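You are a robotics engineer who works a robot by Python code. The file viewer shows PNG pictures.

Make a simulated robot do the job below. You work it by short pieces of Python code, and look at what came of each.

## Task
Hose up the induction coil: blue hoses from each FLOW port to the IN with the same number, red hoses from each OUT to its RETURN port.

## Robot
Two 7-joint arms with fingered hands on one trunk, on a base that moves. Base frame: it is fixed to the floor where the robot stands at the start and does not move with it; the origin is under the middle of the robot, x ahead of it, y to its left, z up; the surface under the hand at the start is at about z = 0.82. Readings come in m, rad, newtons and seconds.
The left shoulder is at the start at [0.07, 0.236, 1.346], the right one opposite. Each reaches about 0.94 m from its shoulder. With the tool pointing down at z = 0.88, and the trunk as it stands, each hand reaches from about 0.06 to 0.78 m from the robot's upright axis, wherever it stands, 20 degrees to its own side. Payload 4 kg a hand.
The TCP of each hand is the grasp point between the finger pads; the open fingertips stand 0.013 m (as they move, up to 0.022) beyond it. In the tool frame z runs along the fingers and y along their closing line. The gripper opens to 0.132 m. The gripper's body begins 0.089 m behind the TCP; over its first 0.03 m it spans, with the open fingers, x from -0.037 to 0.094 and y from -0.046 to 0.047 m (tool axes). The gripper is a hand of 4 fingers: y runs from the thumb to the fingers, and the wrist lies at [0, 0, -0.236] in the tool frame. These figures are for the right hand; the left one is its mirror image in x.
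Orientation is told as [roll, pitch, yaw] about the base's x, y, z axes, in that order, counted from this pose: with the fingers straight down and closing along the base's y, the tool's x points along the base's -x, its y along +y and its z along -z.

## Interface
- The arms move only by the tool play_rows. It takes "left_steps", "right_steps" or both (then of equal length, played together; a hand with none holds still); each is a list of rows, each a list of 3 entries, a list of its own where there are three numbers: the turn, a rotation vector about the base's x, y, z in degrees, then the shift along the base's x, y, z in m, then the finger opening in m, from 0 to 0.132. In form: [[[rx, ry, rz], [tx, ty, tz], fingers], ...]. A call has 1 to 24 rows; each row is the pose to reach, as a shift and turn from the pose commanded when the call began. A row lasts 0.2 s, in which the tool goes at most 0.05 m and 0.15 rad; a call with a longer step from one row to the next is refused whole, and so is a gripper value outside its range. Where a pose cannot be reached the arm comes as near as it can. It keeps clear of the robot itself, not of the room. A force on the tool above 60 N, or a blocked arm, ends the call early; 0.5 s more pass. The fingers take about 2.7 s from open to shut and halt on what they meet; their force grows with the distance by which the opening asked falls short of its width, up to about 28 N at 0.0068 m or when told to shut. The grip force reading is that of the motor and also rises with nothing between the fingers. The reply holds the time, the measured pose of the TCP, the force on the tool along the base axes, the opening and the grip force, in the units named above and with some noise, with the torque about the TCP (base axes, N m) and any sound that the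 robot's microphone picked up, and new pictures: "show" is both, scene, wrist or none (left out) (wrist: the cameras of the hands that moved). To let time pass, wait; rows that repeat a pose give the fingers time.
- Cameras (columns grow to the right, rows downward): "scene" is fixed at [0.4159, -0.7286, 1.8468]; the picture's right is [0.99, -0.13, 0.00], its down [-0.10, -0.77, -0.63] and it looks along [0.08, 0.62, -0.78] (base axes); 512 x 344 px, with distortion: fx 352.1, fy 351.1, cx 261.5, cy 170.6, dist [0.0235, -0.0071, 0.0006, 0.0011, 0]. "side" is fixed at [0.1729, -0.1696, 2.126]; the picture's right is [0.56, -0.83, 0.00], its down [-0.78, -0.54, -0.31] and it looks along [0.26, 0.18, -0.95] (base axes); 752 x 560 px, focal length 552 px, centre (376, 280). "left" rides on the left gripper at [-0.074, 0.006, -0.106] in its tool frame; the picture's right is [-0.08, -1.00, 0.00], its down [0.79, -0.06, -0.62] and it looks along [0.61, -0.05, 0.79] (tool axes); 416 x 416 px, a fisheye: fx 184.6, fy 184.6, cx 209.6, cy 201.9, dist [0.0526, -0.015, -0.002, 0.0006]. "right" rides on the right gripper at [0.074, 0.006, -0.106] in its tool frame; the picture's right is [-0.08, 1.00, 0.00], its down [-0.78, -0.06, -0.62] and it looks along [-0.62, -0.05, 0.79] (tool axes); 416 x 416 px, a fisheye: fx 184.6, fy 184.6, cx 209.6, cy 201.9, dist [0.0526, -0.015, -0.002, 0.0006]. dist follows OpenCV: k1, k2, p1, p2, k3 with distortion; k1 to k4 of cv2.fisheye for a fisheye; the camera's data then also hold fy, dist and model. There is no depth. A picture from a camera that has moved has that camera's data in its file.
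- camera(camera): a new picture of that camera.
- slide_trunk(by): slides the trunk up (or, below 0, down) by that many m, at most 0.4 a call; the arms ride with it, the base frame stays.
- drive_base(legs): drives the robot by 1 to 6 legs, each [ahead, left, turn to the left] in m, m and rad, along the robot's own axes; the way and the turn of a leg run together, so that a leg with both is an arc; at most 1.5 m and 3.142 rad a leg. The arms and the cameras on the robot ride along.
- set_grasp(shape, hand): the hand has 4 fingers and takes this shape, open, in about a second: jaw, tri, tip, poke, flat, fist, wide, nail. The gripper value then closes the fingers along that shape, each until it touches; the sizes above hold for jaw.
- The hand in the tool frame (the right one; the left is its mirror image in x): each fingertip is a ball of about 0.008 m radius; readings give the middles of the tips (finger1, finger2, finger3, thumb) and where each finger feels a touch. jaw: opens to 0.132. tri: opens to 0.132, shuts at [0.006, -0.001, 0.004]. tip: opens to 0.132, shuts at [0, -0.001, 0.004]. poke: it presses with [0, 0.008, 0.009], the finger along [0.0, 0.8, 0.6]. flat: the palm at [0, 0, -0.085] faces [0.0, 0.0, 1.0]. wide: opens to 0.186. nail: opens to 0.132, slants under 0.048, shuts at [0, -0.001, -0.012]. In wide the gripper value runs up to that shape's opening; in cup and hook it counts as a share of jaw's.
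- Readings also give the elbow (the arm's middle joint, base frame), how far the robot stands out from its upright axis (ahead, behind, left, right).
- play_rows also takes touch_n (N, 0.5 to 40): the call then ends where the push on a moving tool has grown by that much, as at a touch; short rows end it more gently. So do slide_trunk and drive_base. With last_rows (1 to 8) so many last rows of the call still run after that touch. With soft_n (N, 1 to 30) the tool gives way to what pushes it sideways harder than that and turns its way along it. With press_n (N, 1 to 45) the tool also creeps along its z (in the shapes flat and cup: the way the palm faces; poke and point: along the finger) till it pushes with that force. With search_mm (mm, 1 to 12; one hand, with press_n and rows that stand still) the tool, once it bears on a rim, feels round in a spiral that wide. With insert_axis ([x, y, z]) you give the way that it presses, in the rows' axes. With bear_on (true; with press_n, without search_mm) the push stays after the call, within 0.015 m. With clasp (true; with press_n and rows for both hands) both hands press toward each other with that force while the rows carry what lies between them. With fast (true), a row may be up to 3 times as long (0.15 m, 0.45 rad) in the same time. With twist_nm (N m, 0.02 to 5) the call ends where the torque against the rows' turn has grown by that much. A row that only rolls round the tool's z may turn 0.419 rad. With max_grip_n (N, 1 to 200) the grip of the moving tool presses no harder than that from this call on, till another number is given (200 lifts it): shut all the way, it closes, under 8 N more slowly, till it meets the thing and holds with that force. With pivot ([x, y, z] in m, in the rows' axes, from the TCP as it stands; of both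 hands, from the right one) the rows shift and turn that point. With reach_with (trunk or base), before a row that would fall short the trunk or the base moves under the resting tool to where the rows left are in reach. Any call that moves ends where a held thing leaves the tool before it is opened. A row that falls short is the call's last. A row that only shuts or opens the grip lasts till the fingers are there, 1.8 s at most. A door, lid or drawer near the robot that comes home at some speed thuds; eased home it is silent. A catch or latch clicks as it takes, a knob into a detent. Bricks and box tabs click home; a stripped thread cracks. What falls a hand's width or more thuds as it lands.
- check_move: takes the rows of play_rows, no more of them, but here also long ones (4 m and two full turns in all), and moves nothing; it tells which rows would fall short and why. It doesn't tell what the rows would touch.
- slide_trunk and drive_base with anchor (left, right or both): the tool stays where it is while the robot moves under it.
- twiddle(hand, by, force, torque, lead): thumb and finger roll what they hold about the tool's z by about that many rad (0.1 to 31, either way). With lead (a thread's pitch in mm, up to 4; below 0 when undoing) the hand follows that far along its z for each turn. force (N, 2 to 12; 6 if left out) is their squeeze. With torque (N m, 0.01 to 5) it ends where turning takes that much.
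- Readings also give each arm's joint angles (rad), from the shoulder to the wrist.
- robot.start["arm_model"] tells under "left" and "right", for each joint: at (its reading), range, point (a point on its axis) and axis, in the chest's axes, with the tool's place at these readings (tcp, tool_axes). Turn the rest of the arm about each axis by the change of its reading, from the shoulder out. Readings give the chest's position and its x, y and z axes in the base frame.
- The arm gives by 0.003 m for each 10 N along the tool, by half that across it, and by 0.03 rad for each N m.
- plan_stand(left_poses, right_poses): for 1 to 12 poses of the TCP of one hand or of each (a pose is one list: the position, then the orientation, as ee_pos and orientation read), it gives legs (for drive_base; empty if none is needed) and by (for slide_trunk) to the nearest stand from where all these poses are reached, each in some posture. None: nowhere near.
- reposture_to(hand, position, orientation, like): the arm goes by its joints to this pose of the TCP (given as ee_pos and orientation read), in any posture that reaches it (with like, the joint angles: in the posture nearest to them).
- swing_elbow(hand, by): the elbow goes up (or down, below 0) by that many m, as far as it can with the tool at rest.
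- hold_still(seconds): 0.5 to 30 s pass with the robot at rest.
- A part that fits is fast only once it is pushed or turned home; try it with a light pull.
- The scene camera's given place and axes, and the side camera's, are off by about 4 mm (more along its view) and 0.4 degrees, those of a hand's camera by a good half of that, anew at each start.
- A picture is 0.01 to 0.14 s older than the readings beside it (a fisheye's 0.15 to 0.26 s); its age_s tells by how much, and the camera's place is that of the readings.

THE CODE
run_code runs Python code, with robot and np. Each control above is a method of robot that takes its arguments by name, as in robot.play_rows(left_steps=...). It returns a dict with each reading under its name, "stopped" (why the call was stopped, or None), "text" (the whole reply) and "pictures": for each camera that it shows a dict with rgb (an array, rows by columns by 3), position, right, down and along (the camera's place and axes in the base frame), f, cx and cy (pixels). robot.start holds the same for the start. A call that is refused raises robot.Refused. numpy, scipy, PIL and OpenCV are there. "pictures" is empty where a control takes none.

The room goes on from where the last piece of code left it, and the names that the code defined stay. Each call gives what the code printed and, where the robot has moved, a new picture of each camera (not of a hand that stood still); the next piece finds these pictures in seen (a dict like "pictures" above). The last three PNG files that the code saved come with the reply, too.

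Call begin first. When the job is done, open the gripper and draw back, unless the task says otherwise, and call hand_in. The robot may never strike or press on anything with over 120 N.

Request:
begin()

```text
The code runs in /workdir/runs/start0.
clock: 0.0
left_ee_pos: [0.4679, 0.1279, 1.2803]
left_orientation: [-0.001, 0.001, -0.001]
left_force: [-0.7, -0.5, -0.2]
left_torque: [-0.01, -0.03, 0.03]
left_grip_width: 0.1317
left_grip_force: 0.2
left_shape: jaw
left_fingertips: [[-0.0234, 0.0748, 0.0043], [-0.0009, 0.0746, 0.005], [0.0231, 0.0744, 0.005], [-0.0002, -0.075, 0.0038]]
left_joint angles: [2.442, 0.469, -1.946, 1.854, -1.424, 0.745, -1.852]
left_elbow: [0.2846, 0.3674, 1.5859]
right_ee_pos: [0.4307, -0.2238, 1.2884]
right_orientation: [-0.001, 0.002, 0.0]
right_force: [-0.3, -0.5, 0.5]
right_torque: [0.0, -0.02, 0.01]
right_grip_width: 0.132
right_grip_force: 0.2
right_shape: jaw
right_fingertips: [[0.0228, 0.0743, 0.0049], [-0.0002, 0.0745, 0.0044], [-0.0228, 0.0738, 0.005], [0.0002, -0.075, 0.0037]]
right_joint angles: [-0.316, 2.555, 0.756, 2.059, -1.168, 0.864, 1.225]
right_elbow: [0.1832, -0.4081, 1.6229]
trunk travel left (down, up): [-0.825, 0.115]
robot x, y, heading: [-0.001, 0.0035, 0.003]
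stands out: [0.568, 0.288, 0.439, 0.491]
chest position: [0.0038, 0.0004, 1.3459]
chest axes: [[1.0, 0.0, -0.0029], [0.0, 1.0, 0.0003], [0.0029, -0.0003, 1.0]]
at 0 s; pictures: scene, right, left, side
```

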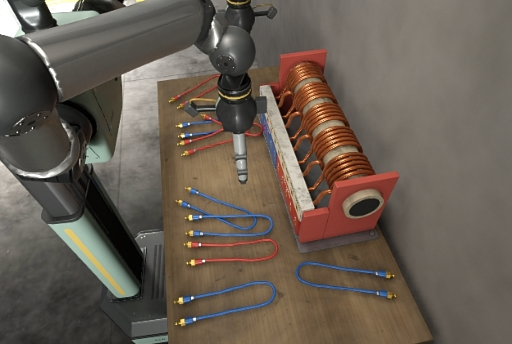

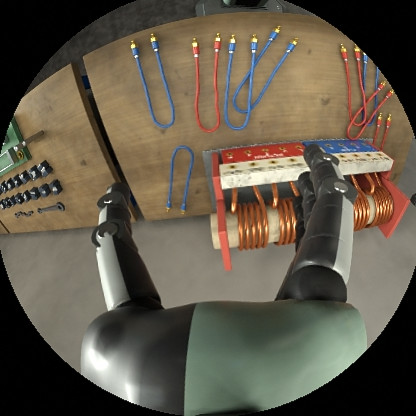

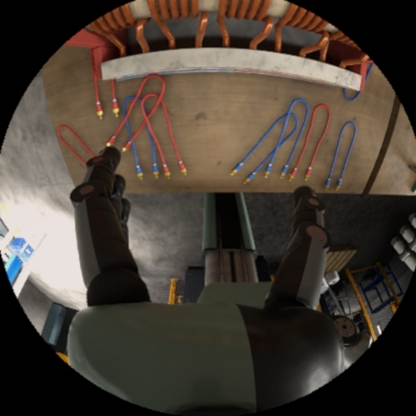

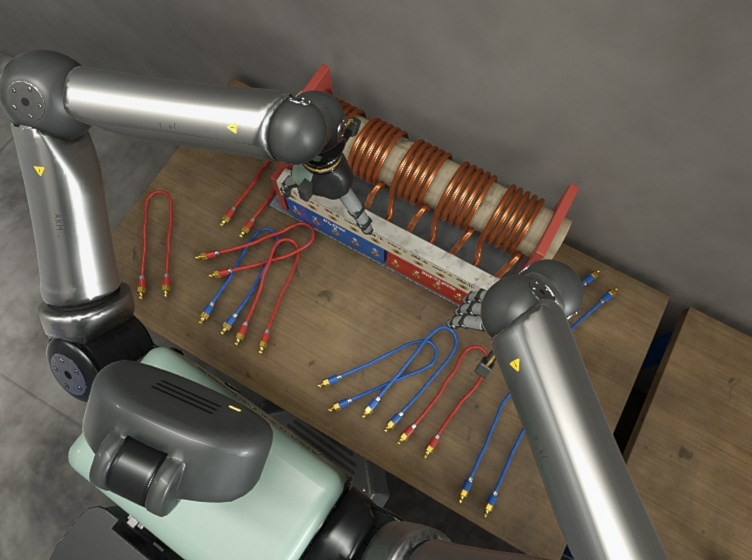

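```python
from PIL import Image
import cv2, json
S=robot.start
print([k for k in S.keys()])
for k,p in S['pictures'].items():
    print(k,{a:(b if a!='rgb' else b.shape) for a,b in p.items()})
print(S['arm_model'])
def crop(p,x0,y0,x1,y1,s,name):
    im=Image.fromarray(p['rgb']).crop((x0,y0,x1,y1)); im=im.resize((int((x1-x0)*s),int((y1-y0)*s)),Image.BICUBIC); im.save(name)
P=S['pictures']
crop(P['side'],120,60,660,540,2.5,'a.png')
crop(P['right'],190,120,416,280,6,'b.png')
crop(P['scene'],140,30,440,344,4,'c.png')
```

```text
['stopped', 'text', 'clock', 'left_ee_pos', 'left_orientation', 'left_force', 'left_torque', 'left_grip_width', 'left_grip_force', 'left_shape', 'left_fingertips', 'left_joint angles', 'left_elbow', 'right_ee_pos', 'right_orientation', 'right_force', 'right_torque', 'right_grip_width', 'right_grip_force', 'right_shape', 'right_fingertips', 'right_joint angles', 'right_elbow', 'trunk travel left (down, up)', 'robot x, y, heading', 'stands out', 'chest position', 'chest axes', 'pictures', 'arm_model']
scene {'position': array([ 0.4159, -0.7286,  1.8468]), 'right': array([ 0.9921, -0.1257,  0.    ]), 'down': array([-0.0979, -0.7724, -0.6275]), 'along': array([ 0.0789,  0.6225, -0.7786]), 'f': 352.1, 'cx': 261.5, 'cy': 170.6, 'fy': 351.1, 'dist': array([ 0.0235, -0.0071,  0.0006,  0.0011,  0.    ]), 'model': 'radial', 'age_s': 0.138, 'rgb': (344, 512, 3)}
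right {'position': array([ 0.3576, -0.2169,  1.3952]), 'right': array([ 7.650e-02,  9.971e-01, -6.000e-04]), 'down': array([ 0.786 , -0.06  ,  0.6153]), 'along': array([ 0.6135, -0.0475, -0.7883]), 'f': 184.6, 'cx': 209.6, 'cy': 201.9, 'fy': 184.6, 'dist': array([ 0.0526, -0.015 , -0.002 ,  0.0006]), 'model': 'fisheye', 'age_s': 0.176, 'rgb': (416, 416, 3)}
left {'position': array([0.5402, 0.1354, 1.3871]), 'right': array([ 7.69e-02, -9.97e-01, -7.00e-04]), 'down': array([-0.7845, -0.0609,  0.6172]), 'along': array([-0.6153, -0.047 , -0.7868]), 'f': 184.6, 'cx': 209.6, 'cy': 201.9, 'fy': 184.6, 'dist': array([ 0.0526, -0.015 , -0.002 ,  0.0006]), 'model': 'fisheye', 'age_s': 0.224, 'rgb': (416, 416, 3)}
side {'position': array([ 0.1729, -0.1696,  2.126 ]), 'right': array([ 0.564 , -0.8258,  0.    ]), 'down': array([-0.7849, -0.536 , -0.3109]), 'along': array([ 0.2567,  0.1753, -0.9504]), 'f': 551.9, 'cx': 376.0, 'cy': 280.0, 'age_s': 0.125, 'rgb': (560, 752, 3)}
{'left': {'at': [2.44119, 0.47019, -1.94517, 1.85354, -1.42436, 0.74438, -1.85145], 'range': [[-1.15192, 2.96706], [-0.40143, 2.56563], [-2.56563, 2.56563], [0.03491, 2.51327], [-1.46608, 1.46608], [-2.00713, 2.00713], [-3.00197, 3.00197]], 'point': [[0.066, 0.1626, 0.0004], [0.066, 0.2359, 0.0004], [0.1257, 0.2831, 0.0716], [0.2822, 0.3673, 0.2405], [0.4078, 0.115, 0.2323], [0.4592, 0.1298, 0.1748], [0.4594, 0.1298, 0.1198]], 'axis': [[0.0, -1.0, 0.0003], [-0.7665, 0.0002, 0.6422], [-0.5725, -0.4533, -0.6832], [0.607, 0.3258, -0.7248], [-0.7036, -0.2038, -0.6808], [-0.277, 0.9609, -0.0014], [-0.0046, 0.0001, 1.0]], 'slides': [False, False, False, False, False, False, False], 'tcp': [0.4603, 0.1297, -0.0615], 'tool_axes': [[-1.0, 0.0, -0.0046], [0.0, 1.0, -0.0001], [0.0046, -0.0001, -1.0]]}, 'right': {'at': [-0.31678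, 2.55551, 0.75573, 2.06019, -1.16693, 0.86411, 1.22574], 'range': [[-1.15192, 2.96706], [-0.40143, 2.56563], [-2.56563, 2.56563], [0.03491, 2.51327], [-1.46608, 1.46608], [-2.00713, 2.00713], [-3.00197, 3.00197]], 'point': [[0.066, -0.1619, 0.0005], [0.066, -0.2351, 0.0005], [0.0928, -0.2927, 0.0831], [0.1808, -0.4092, 0.2801], [0.3661, -0.202, 0.2333], [0.4225, -0.2222, 0.1827], [0.4228, -0.2222, 0.1277]], 'axis': [[0.0, -1.0, 0.0003], [-0.9512, 0.0001, 0.3086], [0.2571, -0.5529, 0.7926], [-0.528, 0.6065, 0.5944], [0.6074, -0.2194, 0.7635], [0.3382, 0.9411, 0.0014], [0.0049, -0.0003, -1.0]], 'slides': [False, False, False, False, False, False, False], 'tcp': [0.4237, -0.2223, -0.0537], 'tool_axes': [[-1.0, 0.0, -0.0049], [0.0, 1.0, -0.0003], [0.0049, -0.0003, -1.0]]}}
at 0 s; pictures: a.png, b.png, c.png
```

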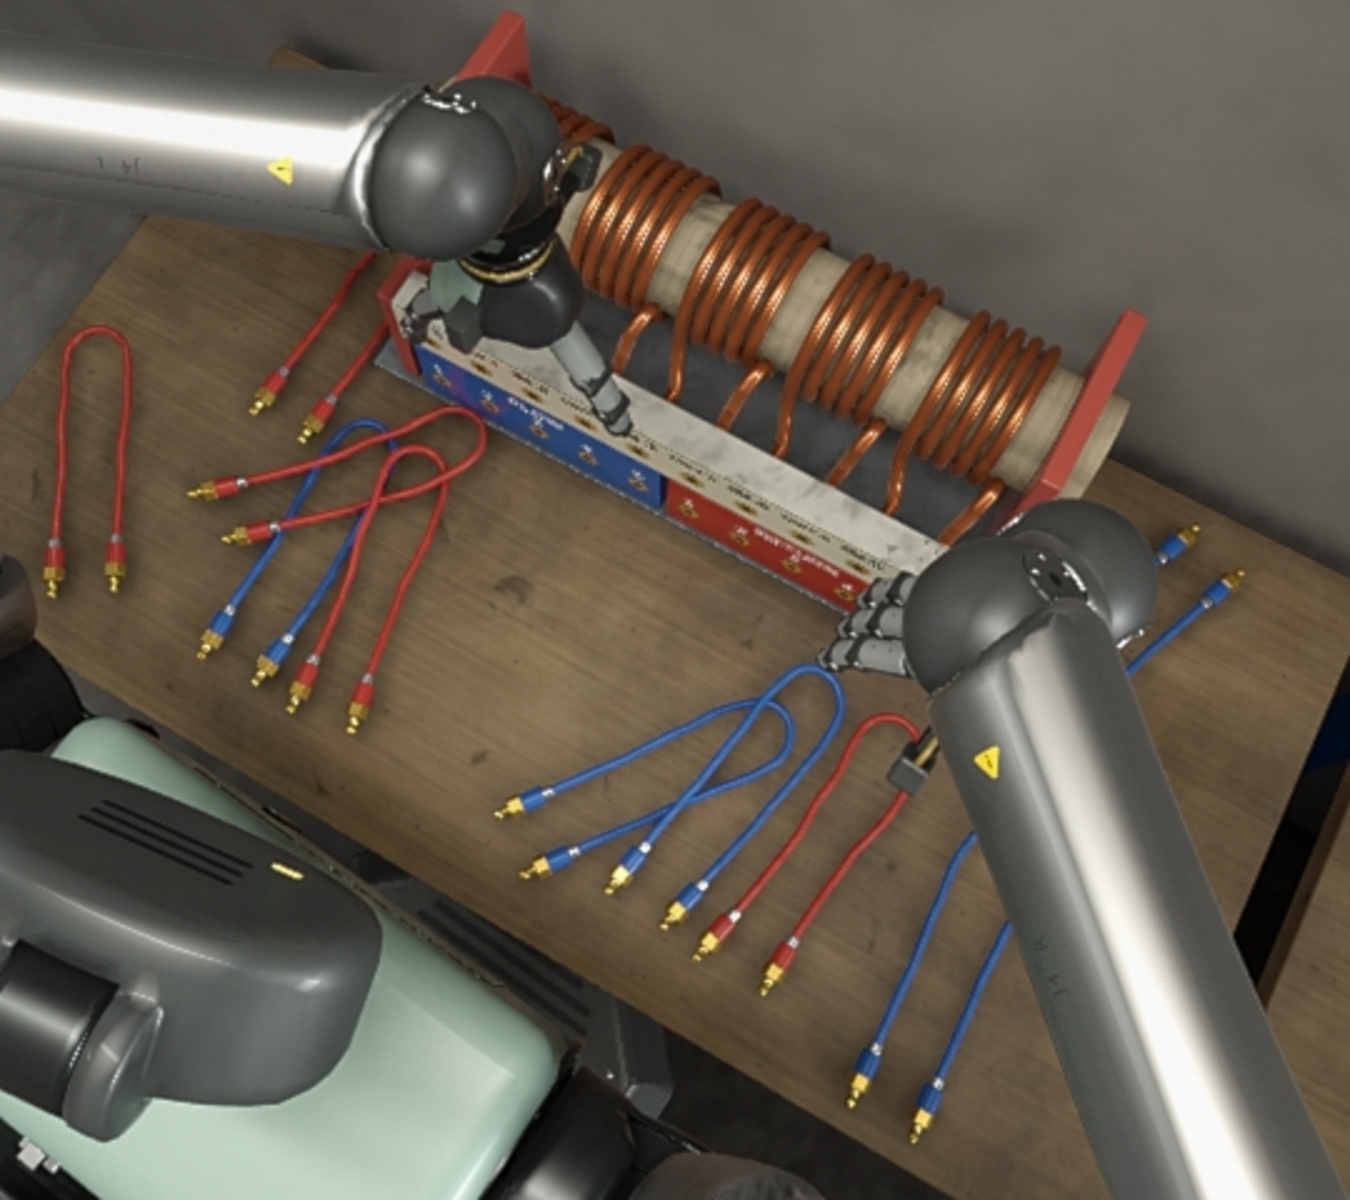

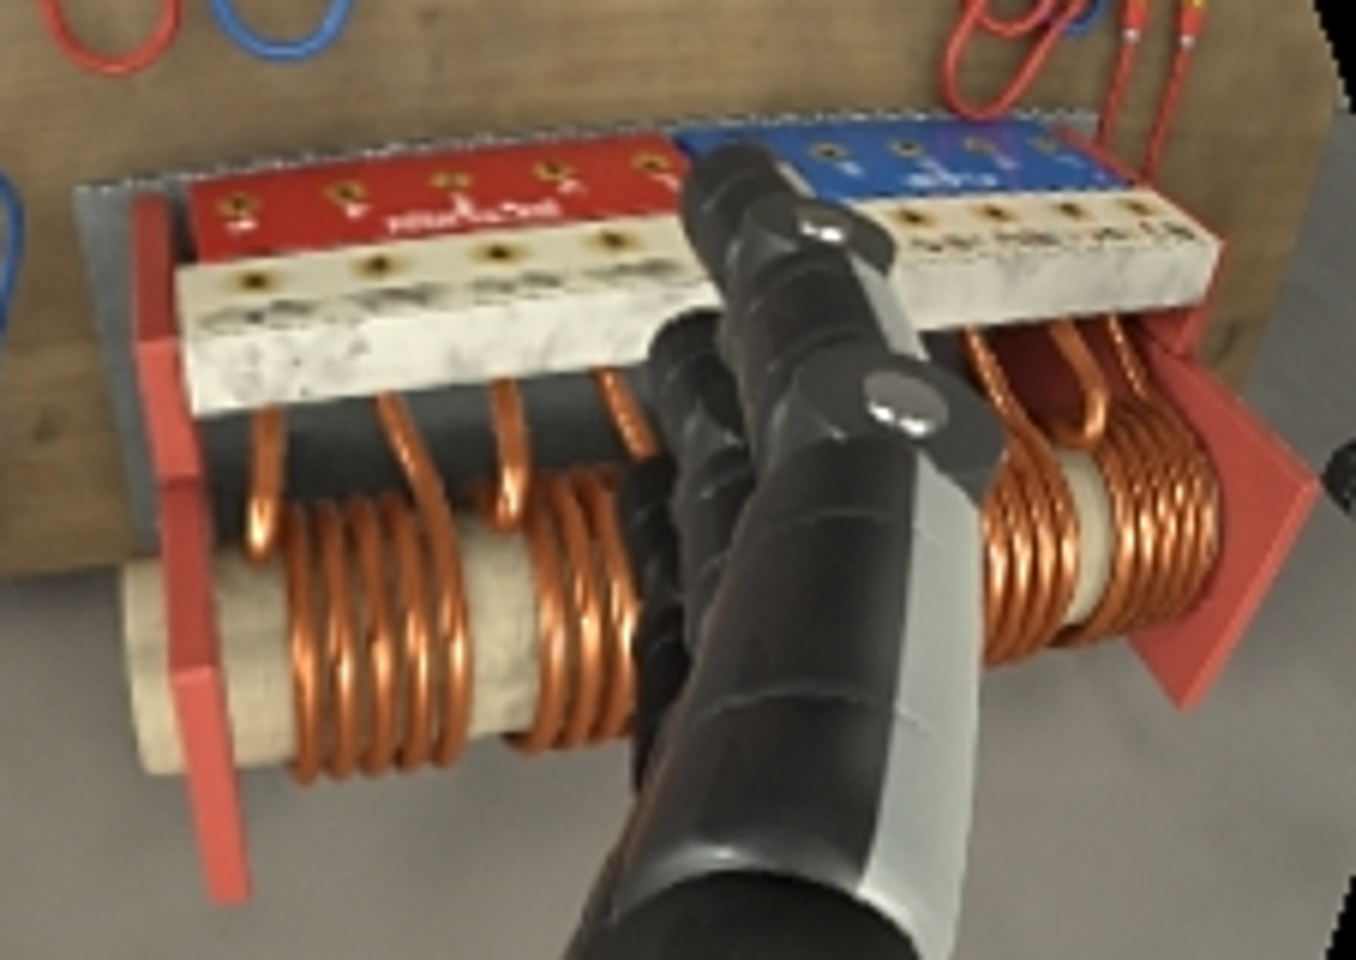

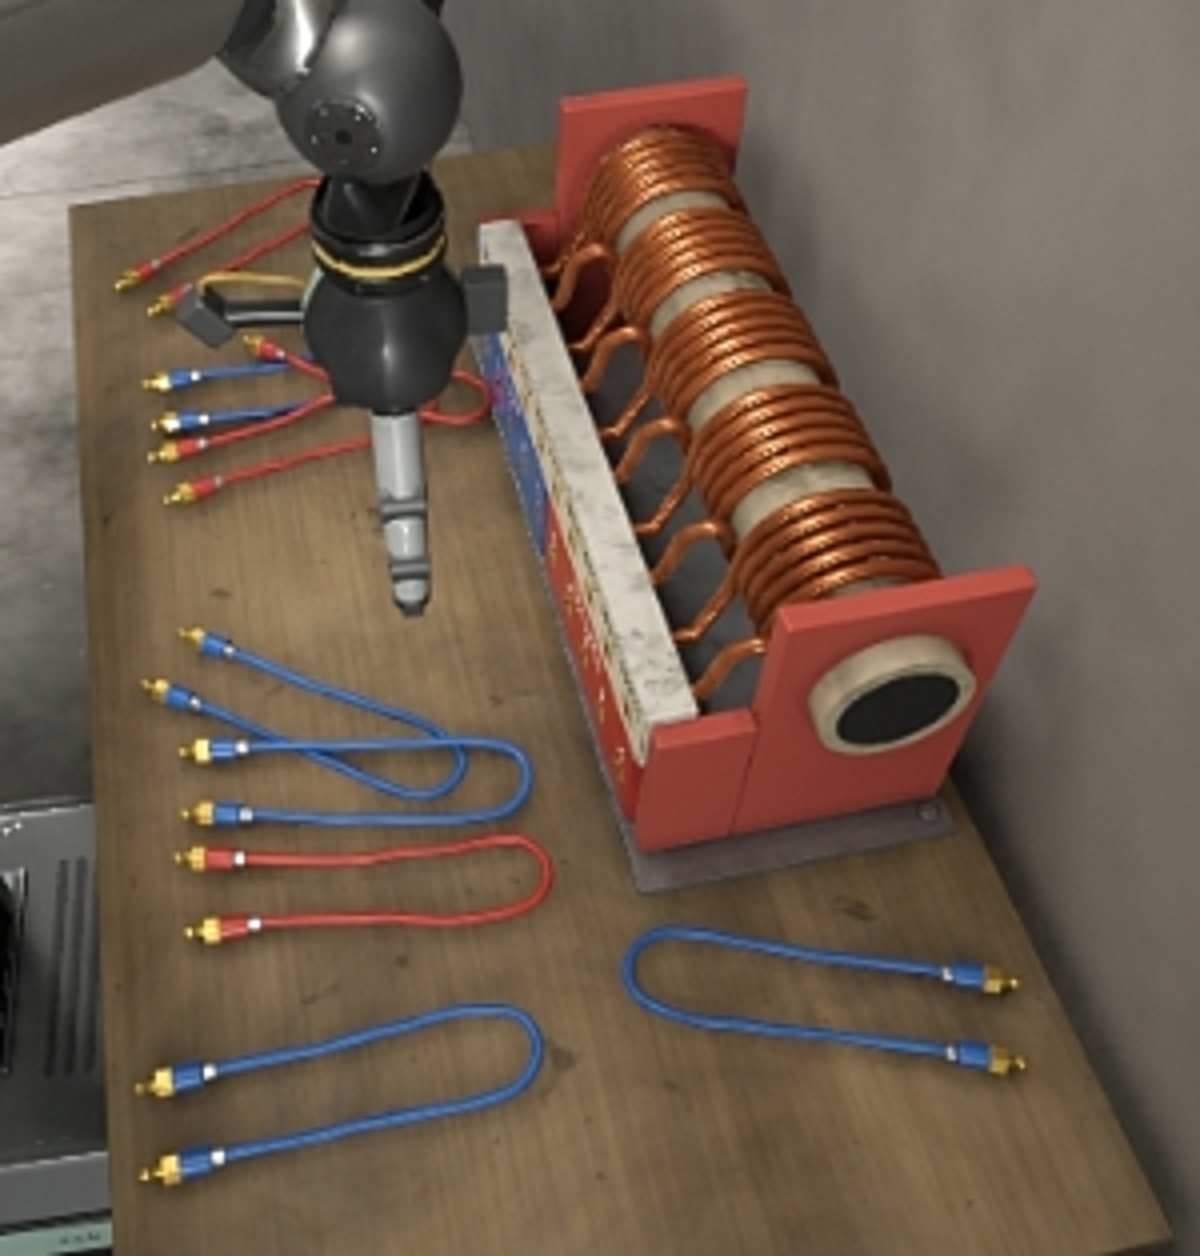

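```python
lib = r'''
import numpy as np, cv2
from PIL import Image, ImageDraw
from scipy.spatial.transform import Rotation as Rot, Slerp
np.set_printoptions(precision=4, suppress=True, linewidth=160)
R0=np.diag([-1.,1,-1])
def o2R(o): return Rot.from_euler('xyz',o).as_matrix()@R0
def R2o(R): return Rot.from_matrix(R@R0).as_euler('xyz')
def unit(v): v=np.array(v,float); return v/np.linalg.norm(v)
def camR(p):
    M=np.array([p['right'],p['down'],p['along']],float)
    u,s,vt=np.linalg.svd(M); return u@vt
def proj(p,X):
    X=np.atleast_2d(np.array(X,float)); c=(X-p['position'])@camR(p).T
    f=p['f']; fy=p.get('fy',f); m=p.get('model')
    if m=='fisheye':
        r=np.hypot(c[:,0],c[:,1]); th=np.arctan2(r,c[:,2]); k=p['dist']
        td=th*(1+k[0]*th**2+k[1]*th**4+k[2]*th**6+k[3]*th**8); s=td/np.maximum(r,1e-9)
        x,y=c[:,0]*s,c[:,1]*s
    else:
        x,y=c[:,0]/c[:,2],c[:,1]/c[:,2]
        if m=='radial':
            k1,k2,p1,p2,k3=p['dist']; r2=x*x+y*y; g=1+k1*r2+k2*r2**2+k3*r2**3
            x,y=x*g+2*p1*x*y+p2*(r2+2*x*x), y*g+p1*(r2+2*y*y)+2*p2*x*y
    return np.stack([f*x+p['cx'],fy*y+p['cy']],1)
def ray(p,uv):
    f=p['f']; fy=p.get('fy',f); m=p.get('model')
    x=(uv[0]-p['cx'])/f; y=(uv[1]-p['cy'])/fy
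    if m=='fisheye':
        td=np.hypot(x,y); k=p['dist']; th=td
        for i in range(30): th=td/(1+k[0]*th**2+k[1]*th**4+k[2]*th**6+k[3]*th**8)
        s=np.sin(th)/max(td,1e-9); d=np.array([x*s,y*s,np.cos(th)])
    else:
        if m=='radial':
            k1,k2,p1,p2,k3=p['dist']; x0,y0=x,y
            for i in range(20):
                r2=x*x+y*y; g=1+k1*r2+k2*r2**2+k3*r2**3
                x,y=(x0-2*p1*x*y-p2*(r2+2*x*x))/g,(y0-p1*(r2+2*y*y)-2*p2*x*y)/g
        d=unit([x,y,1])
    return camR(p).T@d
def onplane(p,uv,val,ax=2):
    d=ray(p,uv); t=(val-p['position'][ax])/d[ax]; return p['position']+t*d
def tri(obs):
    A=np.zeros((3,3)); b=np.zeros(3)
    for p,uv in obs:
        d=ray(p,uv); M=np.eye(3)-np.outer(d,d); A+=M; b+=M@p['position']
    X=np.linalg.solve(A,b)
    return X,[float(np.linalg.norm(proj(p,X)[0]-uv)) for p,uv in obs]
def crop(p,x0,y0,x1,y1,s,name,pts=None):
    im=Image.fromarray(p['rgb']).crop((x0,y0,x1,y1)); im=im.resize((int((x1-x0)*s),int((y1-y0)*s)),Image.BICUBIC)
    if pts is not None:
        d=ImageDraw.Draw(im)
        for u,v in proj(p,pts):
            a,b=(u+.5-x0)*s,(v+.5-y0)*s; d.ellipse((a-2,b-2,a+2,b+2),fill=(0,255,0))
    if name: im.save(name)
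    return im
def uncrop(u,v,x0,y0,s): return np.array([u/s+x0-.5,v/s+y0-.5])
def ortho(p,O,U,V,w,h,res):
    # picture on a plane: pixel (i,j) is O+U*i*res+V*j*res
    W,H=int(round(w/res)),int(round(h/res)); ii,jj=np.meshgrid(np.arange(W),np.arange(H))
    X=np.array(O)+ii.reshape(-1,1)*res*np.array(U)+jj.reshape(-1,1)*res*np.array(V)
    uv=proj(p,X).astype(np.float32).reshape(H,W,2)
    return cv2.remap(p['rgb'],uv[...,0],uv[...,1],cv2.INTER_CUBIC)
def topview(p,x0,x1,y0,y1,z,res,name=None,grid=0.05,pts=None):
    a=ortho(p,[x1,y1,z],[0,-1,0],[-1,0,0],y1-y0,x1-x0,res); im=Image.fromarray(a); d=ImageDraw.Draw(im)
    if grid:
        for x in np.arange(np.ceil(x0/grid)*grid,x1,grid):
            j=(x1-x)/res; d.text((2,j-5),'%.2f'%x,fill=(255,255,0))
            for y in np.arange(np.ceil(y0/grid)*grid,y1,grid):
                i=(y1-y)/res; d.line((i-3,j,i+3,j),fill=(255,255,255)); d.line((i,j-3,i,j+3),fill=(255,255,255))
        for y in np.arange(np.ceil(y0/grid)*grid,y1,grid): d.text(((y1-y)/res-12,2),'%.2f'%y,fill=(255,255,0))
    if pts is not None:
        for q in pts:
            i,j=(y1-q[1])/res,(x1-q[0])/res; d.ellipse((i-2,j-2,i+2,j+2),fill=(0,255,0))
    if name: im.save(name)
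    return im
'''
open('lib.py','w').write(lib); exec(lib)
P0=robot.start['pictures']
sc=lambda u,v:(P0['scene'],uncrop(u,v,140,30,4))
sd=lambda u,v:(P0['side'],uncrop(u,v,120,60,2.5))
rt=lambda u,v:(P0['right'],uncrop(u,v,190,120,6))
print(tri([sc(180,634),sd(496,815)]))
print(tri([sc(138,1175),sd(913,1140)]))
print(tri([sc(165,500),sd(351,731)]))
print(tri([sc(1018,984),sd(1198,526)]))
print('ret1',tri([sd(688,507),rt(650,163)]))
print('ret4',tri([sd(846,592),rt(343,192)]))
print('flow1',tri([sd(441,378),rt(1045,145)]))
print('top corner',tri([sc(1036,585),sd(1146,318)]))
topview(P0['side'],0.15,0.95,-0.65,0.75,0.828,0.001,'a.png')
```

```text
(array([0.2354, 0.0356, 0.8343]), [0.6082409881135564, 0.928036327621039])
(array([ 0.2141, -0.4242,  0.8441]), [1.005378362354982, 1.2473547664136109])
(array([0.2209, 0.1936, 0.8392]), [0.42023383377893747, 0.6795013775175303])
(array([ 0.8503, -0.37  ,  0.8462]), [0.5920191208652071, 0.7019580513213046])
ret1 (array([0.576 , 0.0532, 0.8558]), [1.3937585851598528, 1.0329809172399051])
ret4 (array([ 0.5914, -0.1187,  0.8507]), [1.4359977393206882, 1.0723810883480485])
flow1 (array([0.5503, 0.334 , 0.8597]), [0.9614509050200729, 0.6458626489013083])
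top corner (array([ 0.8409, -0.2101,  1.1204]), [0.2691496711041198, 0.342470520183192])
at 0 s; pictures: a.png
```

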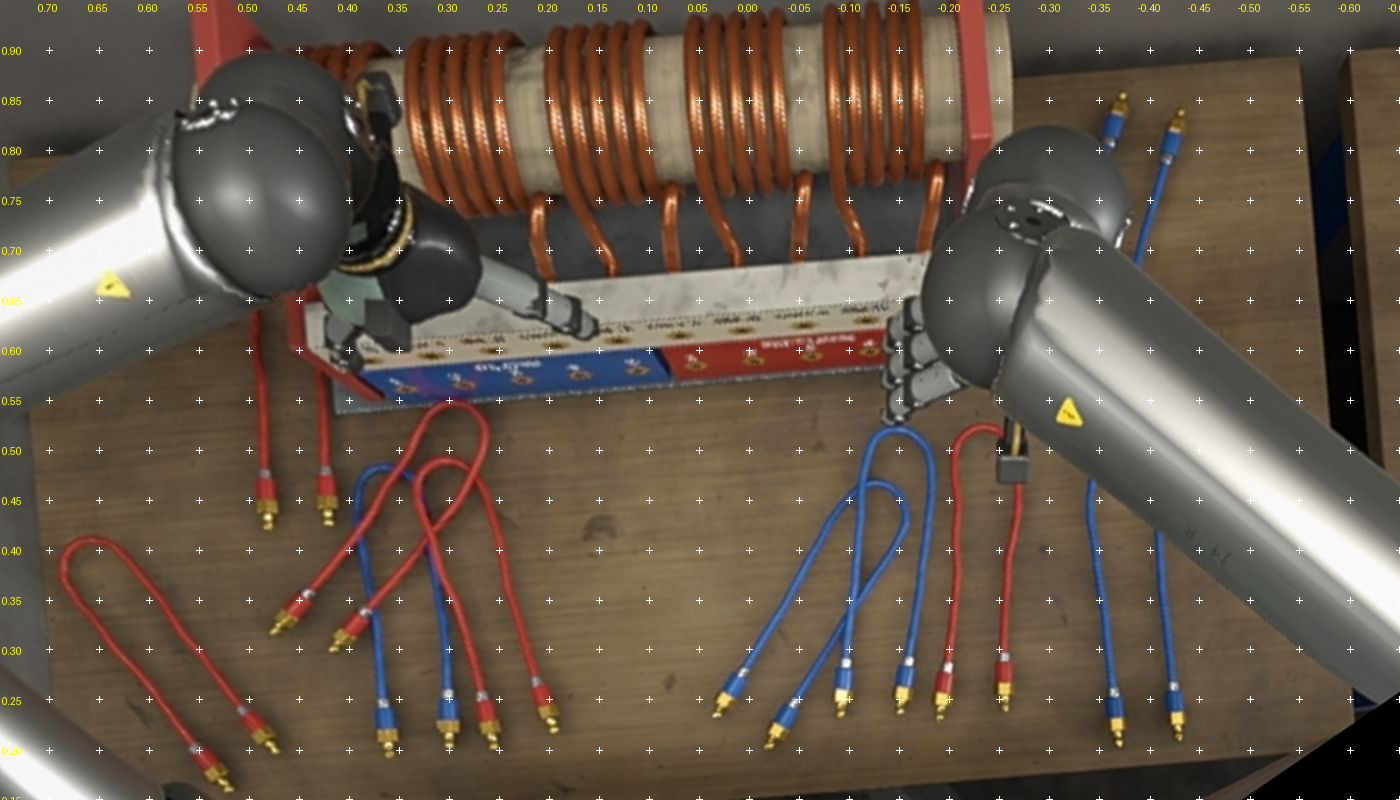

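```python
lib2 = r'''
ST={'r':robot.start}
GR={'left':0.132,'right':0.132}
def upd(r):
    if 'left_ee_pos' in r or 'right_ee_pos' in r:
        d=dict(ST['r']); d.update(r); ST['r']=d
    return r
def pose(h):
    r=ST['r']; return np.array(r[h+'_ee_pos'],float),o2R(r[h+'_orientation'])
def mkrows(h,wps,step=0.04,astep=0.13,start=None):
    # wps: list of (pos,R,grip) absolute; gives absolute poses
    p,R=start if start is not None else pose(h); g=GR[h]; out=[]
    for (p1,R1,g1) in wps:
        p1=p if p1 is None else np.array(p1,float); R1=R if R1 is None else R1; g1=g if g1 is None else g1
        rv=Rot.from_matrix(R1@R.T).as_rotvec()
        n=int(max(1,np.ceil(np.linalg.norm(p1-p)/step),np.ceil(np.linalg.norm(rv)/astep)))
        for i in range(1,n+1):
            t=i/n; out.append((p+(p1-p)*t,Rot.from_rotvec(rv*t).as_matrix()@R,g1))
        p,R,g=p1,R1,g1
    return out
def rel(ab,p,R): return [[list(map(float,np.degrees(Rot.from_matrix(Q@R.T).as_rotvec()))),list(map(float,q-p)),float(g)] for q,Q,g in ab]
def brief(h,r=None):
    r=r or ST['r']
    print(h,'t',r.get('clock'),'pos',r[h+'_ee_pos'],'o',r[h+'_orientation'],'F',r[h+'_force'],'w',r[h+'_grip_width'],'gf',r[h+'_grip_force'],'q',np.round(r[h+'_joint angles'],2),'stopped:',r.get('stopped'))
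def extra(r):
    keep=[l for l in r['text'].split('\n') if not any(l.startswith(k) for k in ('clock','left_ee','right_ee','left_ori','right_ori','left_force','right_force','left_torque','right_torque','left_grip','right_grip','left_shape','right_shape','left_fingertips','right_fingertips','left_joint','right_joint','left_elbow','right_elbow','trunk travel','robot x','stands out','chest ','at '))]
    keep=[k for k in keep if k.strip()]
    if keep: print('   >>',' | '.join(keep))
def go(h,wps,step=0.04,astep=0.13,quiet=False,**kw):
    ab=mkrows(h,wps,step,astep); p,R=pose(h); r=None
    for i in range(0,len(ab),24):
        ch=ab[i:i+24]
        r=upd(robot.play_rows(**{h+'_steps':rel(ch,p,R)},**kw)); GR[h]=ch[-1][2]; extra(r)
        p,R=ch[-1][0],ch[-1][1]
        if r['stopped']: break
    if not quiet or r['stopped']:
        brief(h,r)
    e=np.linalg.norm(pose(h)[0]-ab[-1][0]); a=np.linalg.norm(Rot.from_matrix(pose(h)[1]@ab[-1][1].T).as_rotvec())
    if e>0.004 or a>0.03: print('   off by',round(e,4),round(a,3))
    return r
def chk(h,wps):
    p,R=pose(h); ab=[(np.array(a,float),b,GR[h]) for a,b,*c in wps]
    r=robot.check_move(**{h+'_steps':rel(ab,p,R)}); return r['text']
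def snap(c): 
    r=robot.camera(camera=c); upd(r); return r['pictures'][c]
def Rz(a): return Rot.from_euler('z',a,degrees=True).as_matrix()
def Ry(a): return Rot.from_euler('y',a,degrees=True).as_matrix()
def Rx(a): return Rot.from_euler('x',a,degrees=True).as_matrix()
'''
open('lib2.py','w').write(lib2); exec(lib2)
print(chk('right',[([0.42,-0.1,1.05],Ry(-30)@R0),([0.45,-0.05,0.94],Ry(-35)@R0)]))
print(chk('left',[([0.42,0.2,1.05],Ry(-45)@R0),([0.5,0.2,0.9],Ry(-45)@R0)]))
r=robot.camera(camera='side'); print(r.keys(), r['text'])
```

```text
right hand would fall short: row 1, 2 (row 1: joint 1, 2, 4, 5 at its end (1 is at the shoulder); short by 0.069 m and 0.14 rad; another posture of the arm reaches the last pose; with reach_with the robot looks for a place from which the rows are in reach)
right fingertips at the last pose, as now bent (base frame): [[0.433, 0.025, 0.924], [0.452, 0.025, 0.937], [0.471, 0.025, 0.95], [0.452, -0.124, 0.938]]
left hand would fall short: row 1, 2 (row 1: joint 4, 5 at its end (1 is at the shoulder); short by 0.103 m and 0.332 rad; another posture of the arm reaches the last pose; with reach_with the robot looks for a place from which the rows are in reach)
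left fingertips at the last pose, as now bent (base frame): [[0.518, 0.276, 0.914], [0.502, 0.276, 0.898], [0.486, 0.275, 0.882], [0.501, 0.126, 0.899]]
dict_keys(['stopped', 'text', 'taken', 'pictures']) taken
at 0 s; pictures: scene, side
```

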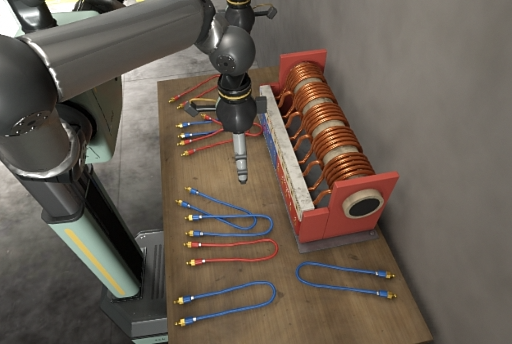

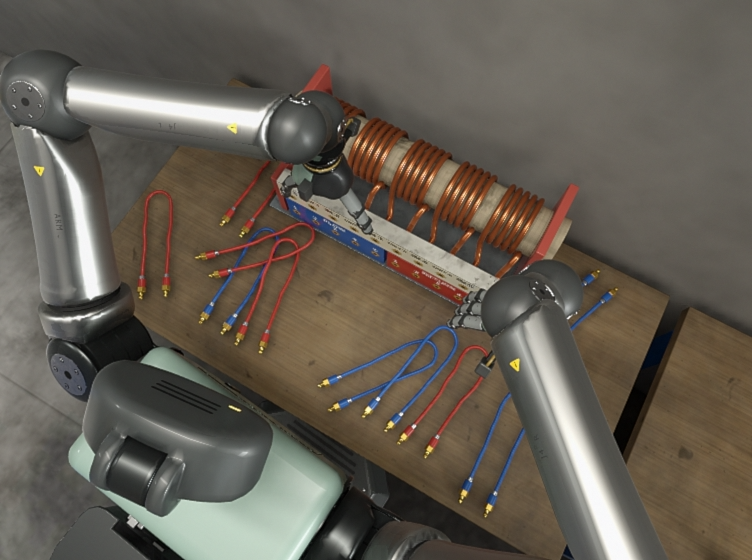

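```python
lib3 = r'''
from scipy.optimize import least_squares
AM=robot.start['arm_model']
def rodr(a,t):
    K=np.array([[0,-a[2],a[1]],[a[2],0,-a[0]],[-a[1],a[0],0]]); return np.eye(3)+np.sin(t)*K+(1-np.cos(t))*K@K
def chest():
    r=ST['r']; return np.array(r['chest position'],float),np.array(r['chest axes'],float).T
def fk(h,q,ch=None,full=False):
    m=AM[h]; R=np.eye(3); t=np.zeros(3); pts=[]; axs=[]
    cp,cR=ch if ch is not None else chest()
    for i in range(7):
        a=unit(m['axis'][i]); p=np.array(m['point'][i]); pts.append(cp+cR@(R@p+t)); axs.append(cR@R@a)
        Ri=rodr(a,q[i]-m['at'][i]); t=R@(p-Ri@p)+t; R=R@Ri
    P=cp+cR@(R@np.array(m['tcp'])+t); Q=cR@R@np.array(m['tool_axes']).T
    return (P,Q,np.array(pts),np.array(axs)) if full else (P,Q)
def ik(h,p,R,q0,ch=None,it=60,mg=0.03,center=0.0):
    lo,hi=np.array(AM[h]['range']).T; lo=lo+mg; hi=hi-mg; q=np.clip(np.array(q0,float),lo,hi)
    for k in range(it):
        P,Q,pts,axs=fk(h,q,ch,True)
        e=np.r_[p-P,0.3*Rot.from_matrix(R@Q.T).as_rotvec()]
        J=np.vstack([np.cross(axs,P-pts).T,0.3*axs.T])
        if np.linalg.norm(e)<2e-4 and (center==0 or k>25): break
        free=np.ones(7,bool)
        for rep in range(3):
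            Jf=J*free; Ji=Jf.T@np.linalg.inv(Jf@Jf.T+1e-4*np.eye(6)); dq=Ji@e
            if center and k<it-10:
                u=(q-(lo+hi)/2)/((hi-lo)/2); dq=dq+(np.diag(free*1.)-Ji@Jf)@(-center*u**5)
            bad=free&(((q<=lo+1e-6)&(dq<0))|((q>=hi-1e-6)&(dq>0)))
            if not bad.any(): break
            free&=~bad
        dq*=min(1,0.4/max(1e-9,np.abs(dq).max())); q=np.clip(q+dq,lo,hi)
    P,Q=fk(h,q,ch); return q,np.linalg.norm(np.r_[p-P,0.3*Rot.from_matrix(R@Q.T).as_rotvec()])
def margin(h,q):
    lo,hi=np.array(AM[h]['range']).T; return np.minimum(q-lo,hi-q)
def iks(h,p,R,n=30,ch=None,seed=0):
    rng=np.random.default_rng(seed); lo,hi=np.array(AM[h]['range']).T; out=[]
    for i in range(n):
        q,e=ik(h,np.array(p,float),R,rng.uniform(lo,hi),ch,center=0.3)
        if e<1e-3 and all(np.abs(q-o).max()>0.3 for o in out): out.append(q)
    return sorted(out,key=lambda q:-margin(h,q).min())
def jq(h): return np.array(ST['r'][h+'_joint angles'],float)
'''
open('lib3.py','w').write(lib3); exec(lib3)
for h in ('left','right'):
    print(fk(h,jq(h))[0],pose(h)[0]); print(fk(h,np.zeros(7),full=True)[2:]); print(fk(h,np.zeros(7)))
for h,p,R in [('right',[0.45,-0.05,0.94],Ry(-35)@R0),('right',[0.57,-0.05,0.86],Ry(-35)@R0),('right',[0.25,-0.2,0.83],Rz(180)@Ry(-35)@R0),('left',[0.53,0.25,0.86],Ry(-35)@R0),('left',[0.25,0.25,0.83],Rz(180)@Ry(-35)@R0)]:
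    print(h,p)
    for q in iks(h,p,R): print('  ',q.round(2),margin(h,q).min().round(2),fk(h,q,full=True)[2][3])
```

```text
[0.4637 0.13   1.283 ] [0.4679 0.1279 1.2803]
(array([[0.0698, 0.163 , 1.3462],
       [0.0698, 0.2363, 1.3461],
       [0.0698, 0.2363, 1.2419],
       [0.1012, 0.2363, 0.9988],
       [0.0699, 0.2363, 0.7186],
       [0.0699, 0.2362, 0.64  ],
       [0.0699, 0.2362, 0.585 ]]), array([[ 0.    , -1.    ,  0.    ],
       [ 1.    ,  0.    ,  0.0001],
       [-0.0001, -0.    ,  1.    ],
       [-0.    , -1.    , -0.0001],
       [ 1.    ,  0.    ,  0.0002],
       [ 0.    , -1.    , -0.0001],
       [-0.0002, -0.    ,  1.    ]]))
(array([0.0699, 0.2362, 0.4037]), array([[-0.    ,  1.    ,  0.0002],
       [ 1.    ,  0.    ,  0.    ],
       [ 0.    ,  0.0002, -1.    ]]))
[ 0.4277 -0.222   1.2915] [ 0.4307 -0.2238  1.2884]
(array([[ 0.0698, -0.1615,  1.3462],
       [ 0.0698, -0.2347,  1.3461],
       [ 0.0698, -0.2347,  1.2419],
       [ 0.1013, -0.2347,  0.9988],
       [ 0.07  , -0.2347,  0.7186],
       [ 0.07  , -0.2347,  0.6402],
       [ 0.07  , -0.2347,  0.5852]]), array([[ 0.    , -1.    ,  0.    ],
       [-1.    ,  0.    , -0.0002],
       [ 0.0002,  0.    , -1.    ],
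       [ 0.0001, -1.    , -0.0001],
       [-1.    , -0.0002, -0.0002],
       [ 0.0001, -1.    , -0.    ],
       [ 0.0001,  0.    , -1.    ]]))
(array([ 0.0699, -0.2347,  0.4038]), array([[-0.0001,  1.    ,  0.0001],
       [ 1.    ,  0.0001,  0.    ],
       [ 0.    ,  0.0001, -1.    ]]))
right [0.45, -0.05, 0.94]
   [ 0.15  0.31 -0.71  2.19 -0.79 -1.68 -0.02] 0.32 [ 0.1451 -0.3226  1.0171]
   [ 0.54  0.55 -1.36  2.2   0.44 -1.66 -0.62] 0.31 [ 0.2351 -0.3911  1.0818]
   [ 1.68  0.06 -2.2   2.15 -1.31 -0.77  2.15] 0.16 [ 0.418  -0.2302  1.3658]
right [0.57, -0.05, 0.86]
   [ 0.44  0.38 -0.95  1.74 -0.3  -1.31 -0.28] 0.69 [ 0.2277 -0.3412  1.0539]
   [ 0.68  0.43 -1.16  1.7  -0.77 -1.23  0.36] 0.69 [ 0.2863 -0.3548  1.1004]
   [ 0.24  0.2  -0.84  1.72  0.54 -1.29 -1.24] 0.6 [ 0.1729 -0.2814  1.0162]
   [ 1.17  0.39 -1.74  1.67 -0.95 -0.97  1.04] 0.51 [ 0.3737 -0.3382  1.2098]
   [ 0.15  0.02 -0.7   1.69  0.84 -1.2  -1.72] 0.42 [ 0.146  -0.2219  1.006 ]
right [0.25, -0.2, 0.83]
   [ 1.3   0.63 -2.07  1.85 -1.21  0.18 -1.97] 0.25 [ 0.3512 -0.4182  1.2521]
left [0.53, 0.25, 0.86]
   [-0.16  0.24 -0.04  1.98 -0.38 -1.17  2.12] 0.53 [0.0481 0.3178 1.0077]
   [ 1.31  0.95 -2.05  1.98 -0.44 -0.84 -2.53] 0.48 [0.2819 0.5036 1.274 ]
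   [-0.18 -0.01  0.07  1.99 -0.11 -1.2   1.62] 0.39 [0.0392 0.2349 0.9987]
   [ 0.99  1.02 -1.65  1.98 -0.5  -0.88 -2.7 ] 0.3 [0.2429 0.5155 1.2289]
left [0.25, 0.25, 0.83]
   [ 1.29  0.75 -2.06  1.84 -1.26  0.16  1.06] 0.21 [0.3273 0.4538 1.2562]
at 0 s; pictures: none, as the robot has not moved
```

```python
ims=[]
for shp in ('tri','tip'):
    r=upd(robot.set_grasp(shape=shp,hand='right')); extra(r); print(shp,'open',r['right_fingertips'],r['right_grip_width'])
    for g in (0.04,0.02):
        r=go('right',[(None,None,g)]*3,quiet=True); print(g,r['right_fingertips'],r['right_grip_width'])
    a=snap('scene'); b=snap('right')
    ims.append(np.hstack([np.array(crop(a,170,60,300,200,4,None).resize((520,560))),np.array(crop(b,0,0,416,416,560/416,None).resize((560,560)))]))
Image.fromarray(np.vstack(ims)).save('a.png')
```

```text
tri open [[0.0228, 0.0743, 0.0049], [-0.0002, 0.0745, 0.0044], [-0.0234, 0.1004, -0.0095], [0.0, -0.0768, 0.0044]] 0.1321
   >> left_mean force: [-0.16, 0.17, 0.02] | right_mean force: [0.12, 0.05, 0.17] | right joints allow a turn about the tool's z of: [1.745, -4.189]
0.04 [[0.0229, 0.0282, 0.0052], [0.0004, 0.0273, 0.0051], [-0.0231, 0.1009, -0.0104], [-0.0002, -0.0295, 0.0033]] 0.0407
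   >> left_mean force: [-0.06, 0.21, -0.01] | right_mean force: [0.27, 0.01, 0.07] | right joints allow a turn about the tool's z of: [1.745, -4.189]
0.02 [[0.0238, 0.0179, 0.005], [0.0002, 0.0182, 0.0051], [-0.0228, 0.102, -0.0123], [0.0003, -0.0209, 0.003]] 0.0203
tip open [[0.0231, 0.0947, -0.0055], [-0.0005, 0.0728, 0.0059], [-0.0228, 0.102, -0.0123], [-0.0002, -0.0722, 0.0051]] 0.1322
   >> left_mean force: [0.04, -0.22, 0.15] | right_mean force: [0.08, 0.07, -0.07] | right joints allow a turn about the tool's z of: [1.745, -4.189]
0.04 [[0.0239, 0.0977, -0.008], [0.0004, 0.0264, 0.0048], [-0.0234, 0.103, -0.0119], [0.0, -0.0294, 0.0034]] 0.0396
   >> left_mean force: [-0.01, -0.07, 0.11] | right_mean force: [-0.08, 0.01, -0.12] | right joints allow a turn about the tool's z of: [1.745, -4.189]
0.02 [[0.0231, 0.1004, -0.0094], [0.0005, 0.0182, 0.0043], [-0.022, 0.1031, -0.0132], [0.0, -0.0199, 0.0017]] 0.0211
at 12 s; pictures: scene, right, side, a.png
```

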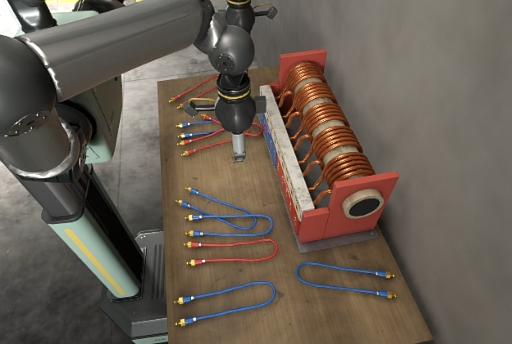

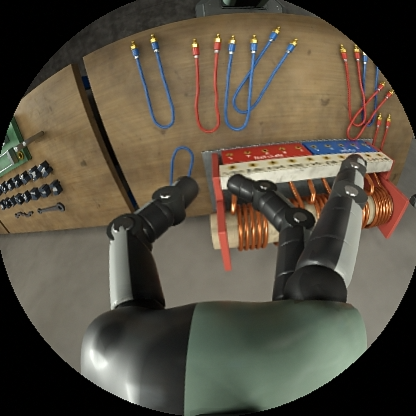

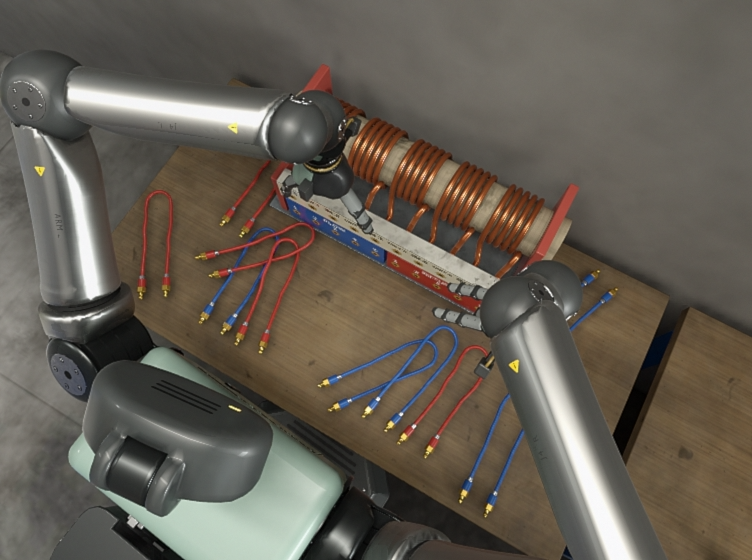

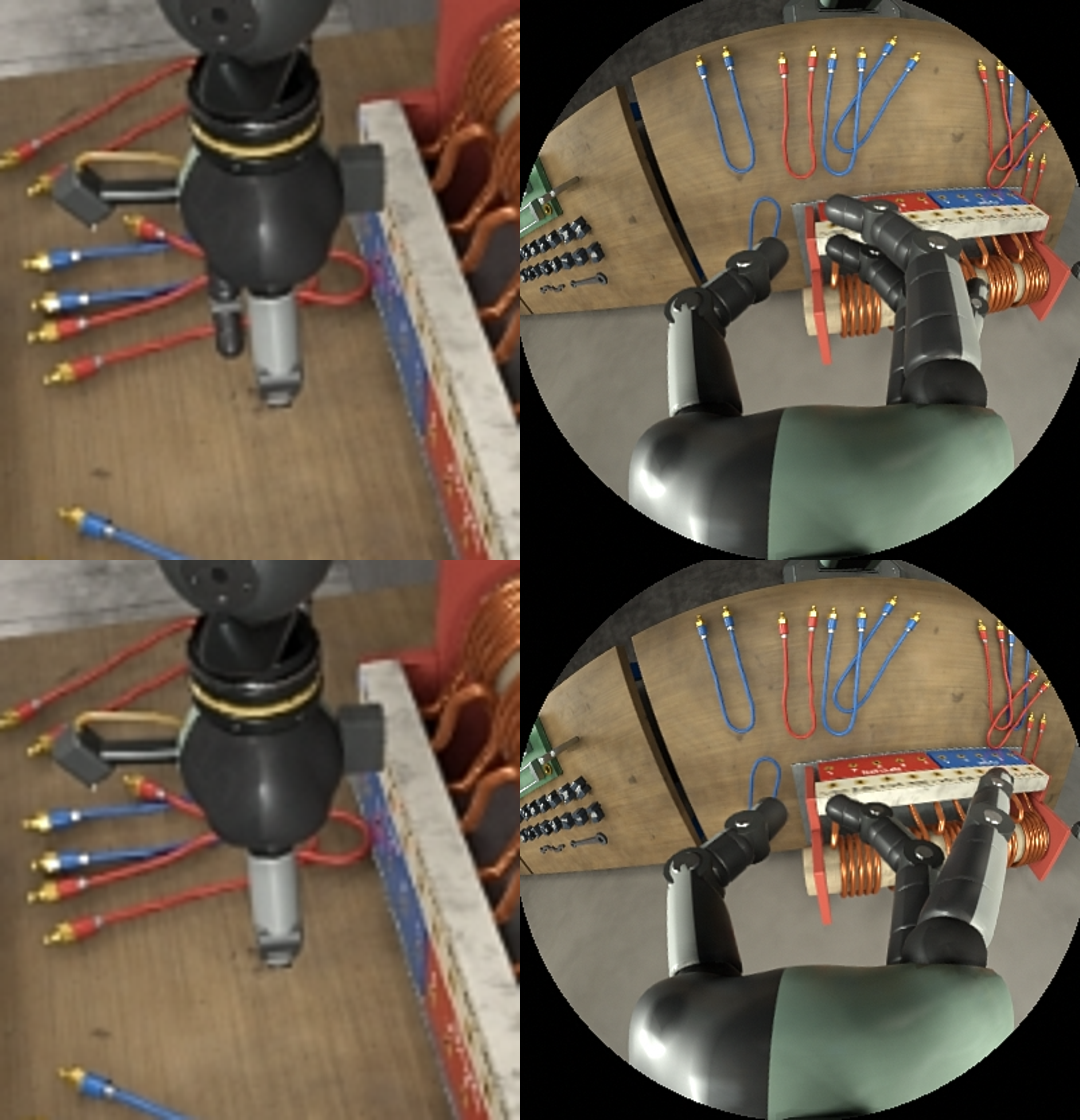

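```python
r=upd(robot.drive_base(legs=[[-0.12,0,0]])); extra(r); print(r['robot x, y, heading'],r['chest position']); brief('right'); brief('left')
p=np.array([0.42,-0.15,1.05]); R=Ry(-35)@R0
qs=iks('right',p,R)
for q in qs: print(q.round(2),margin('right',q).min().round(2),fk('right',q,full=True)[2][3])
```

```text
[-0.1233, 0.0008, -0.003] [-0.1215, -0.0022, 1.3445]
right t 13.5 pos [0.3044, -0.2217, 1.2906] o [-0.001, 0.0, 0.0] F [0.1, -0.8, 0.7] w 0.0211 gf 0.1 q [-0.32  2.56  0.76  2.06 -1.17  0.87  1.23] stopped: None
left t 13.5 pos [0.3436, 0.1291, 1.2809] o [-0.001, -0.001, -0.001] F [-0.5, 0.1, -0.2] w 0.1317 gf 0.1 q [ 2.44  0.47 -1.95  1.85 -1.42  0.74 -1.86] stopped: None
[ 1.82  0.63 -1.96  2.19 -1.23 -0.58  1.52] 0.24 [ 0.2368 -0.4172  1.4071]
[ 0.22  0.21 -0.41  2.24  0.13 -1.8  -1.24] 0.21 [ 0.0478 -0.2982  1.0173]
at 14 s; pictures: scene, right, left, side
```

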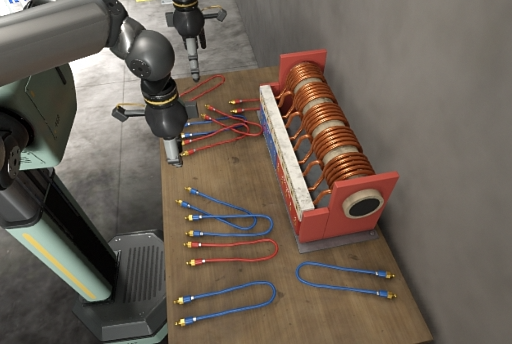

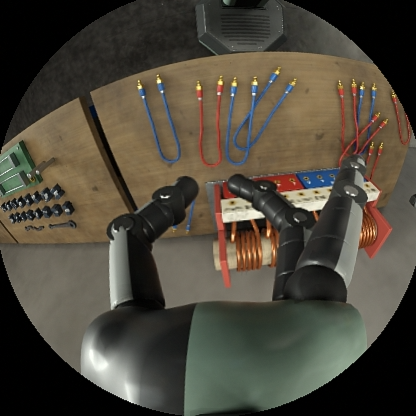

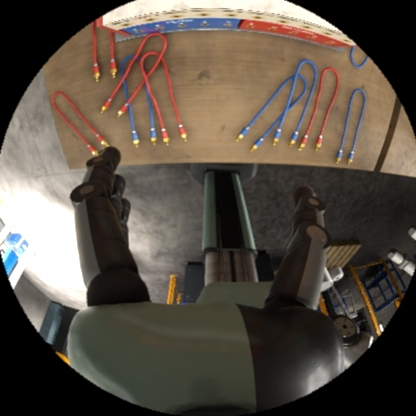

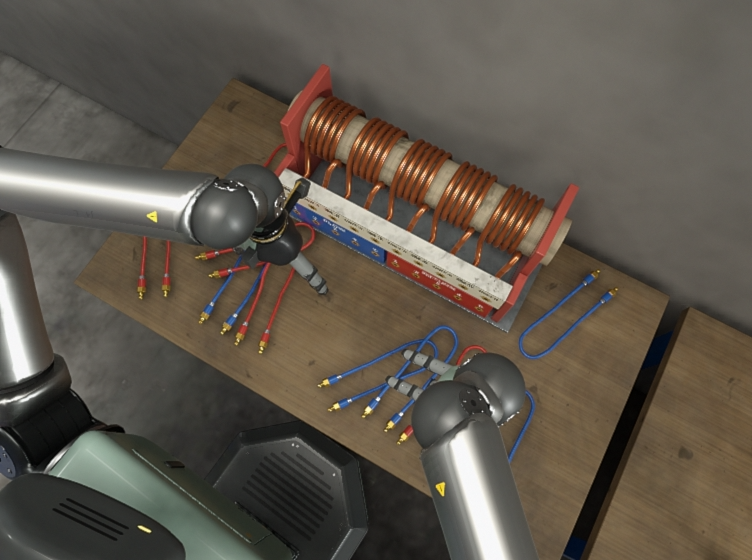

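```python
def repo(h,p,R,like=None):
    kw={} if like is None else {'like':[float(a) for a in like]}
    r=upd(robot.reposture_to(hand=h,position=[float(a) for a in p],orientation=[float(a) for a in R2o(R)],**kw)); extra(r); brief(h); return r
go('right',[(None,None,0.12)]*2,quiet=True)
p=np.array([0.42,-0.15,1.05]); R=Ry(-35)@R0
q,e=ik('right',p,R,[0.6,0.6,-1.1,2.1,-0.2,-1.5,-0.3]); print(q,e)
repo('right',p,R,q)
print(chk('right',[([0.5,-0.12,0.93],Rz(5)@Ry(-40)@R0),([0.48,0.1,0.93],Rz(5)@Ry(-40)@R0)]))
```

```text
>> left_mean force: [-0.13, -0.03, -0.07] | right_mean force: [0.07, 0.03, 0.02] | right joints allow a turn about the tool's z of: [1.745, -4.189]
[ 0.1592  0.0569 -0.2359  2.2477 -0.231  -1.8014 -1.1089] 7.723889018683838e-07
right t 21.2 pos [0.4204, -0.1498, 1.0501] o [-0.002, -0.612, 0.001] F [0.7, 0.4, 0.5] w 0.1206 gf 0.1 q [ 0.35  0.42 -0.67  2.25  0.62 -1.82 -1.42] stopped: None
every row is in reach
right fingertips at the last pose, as now bent (base frame): [[0.447, 0.198, 0.923], [0.477, 0.168, 0.926], [0.48, 0.203, 0.954], [0.488, 0.03, 0.927]]
at 21 s; pictures: scene, right, side
```

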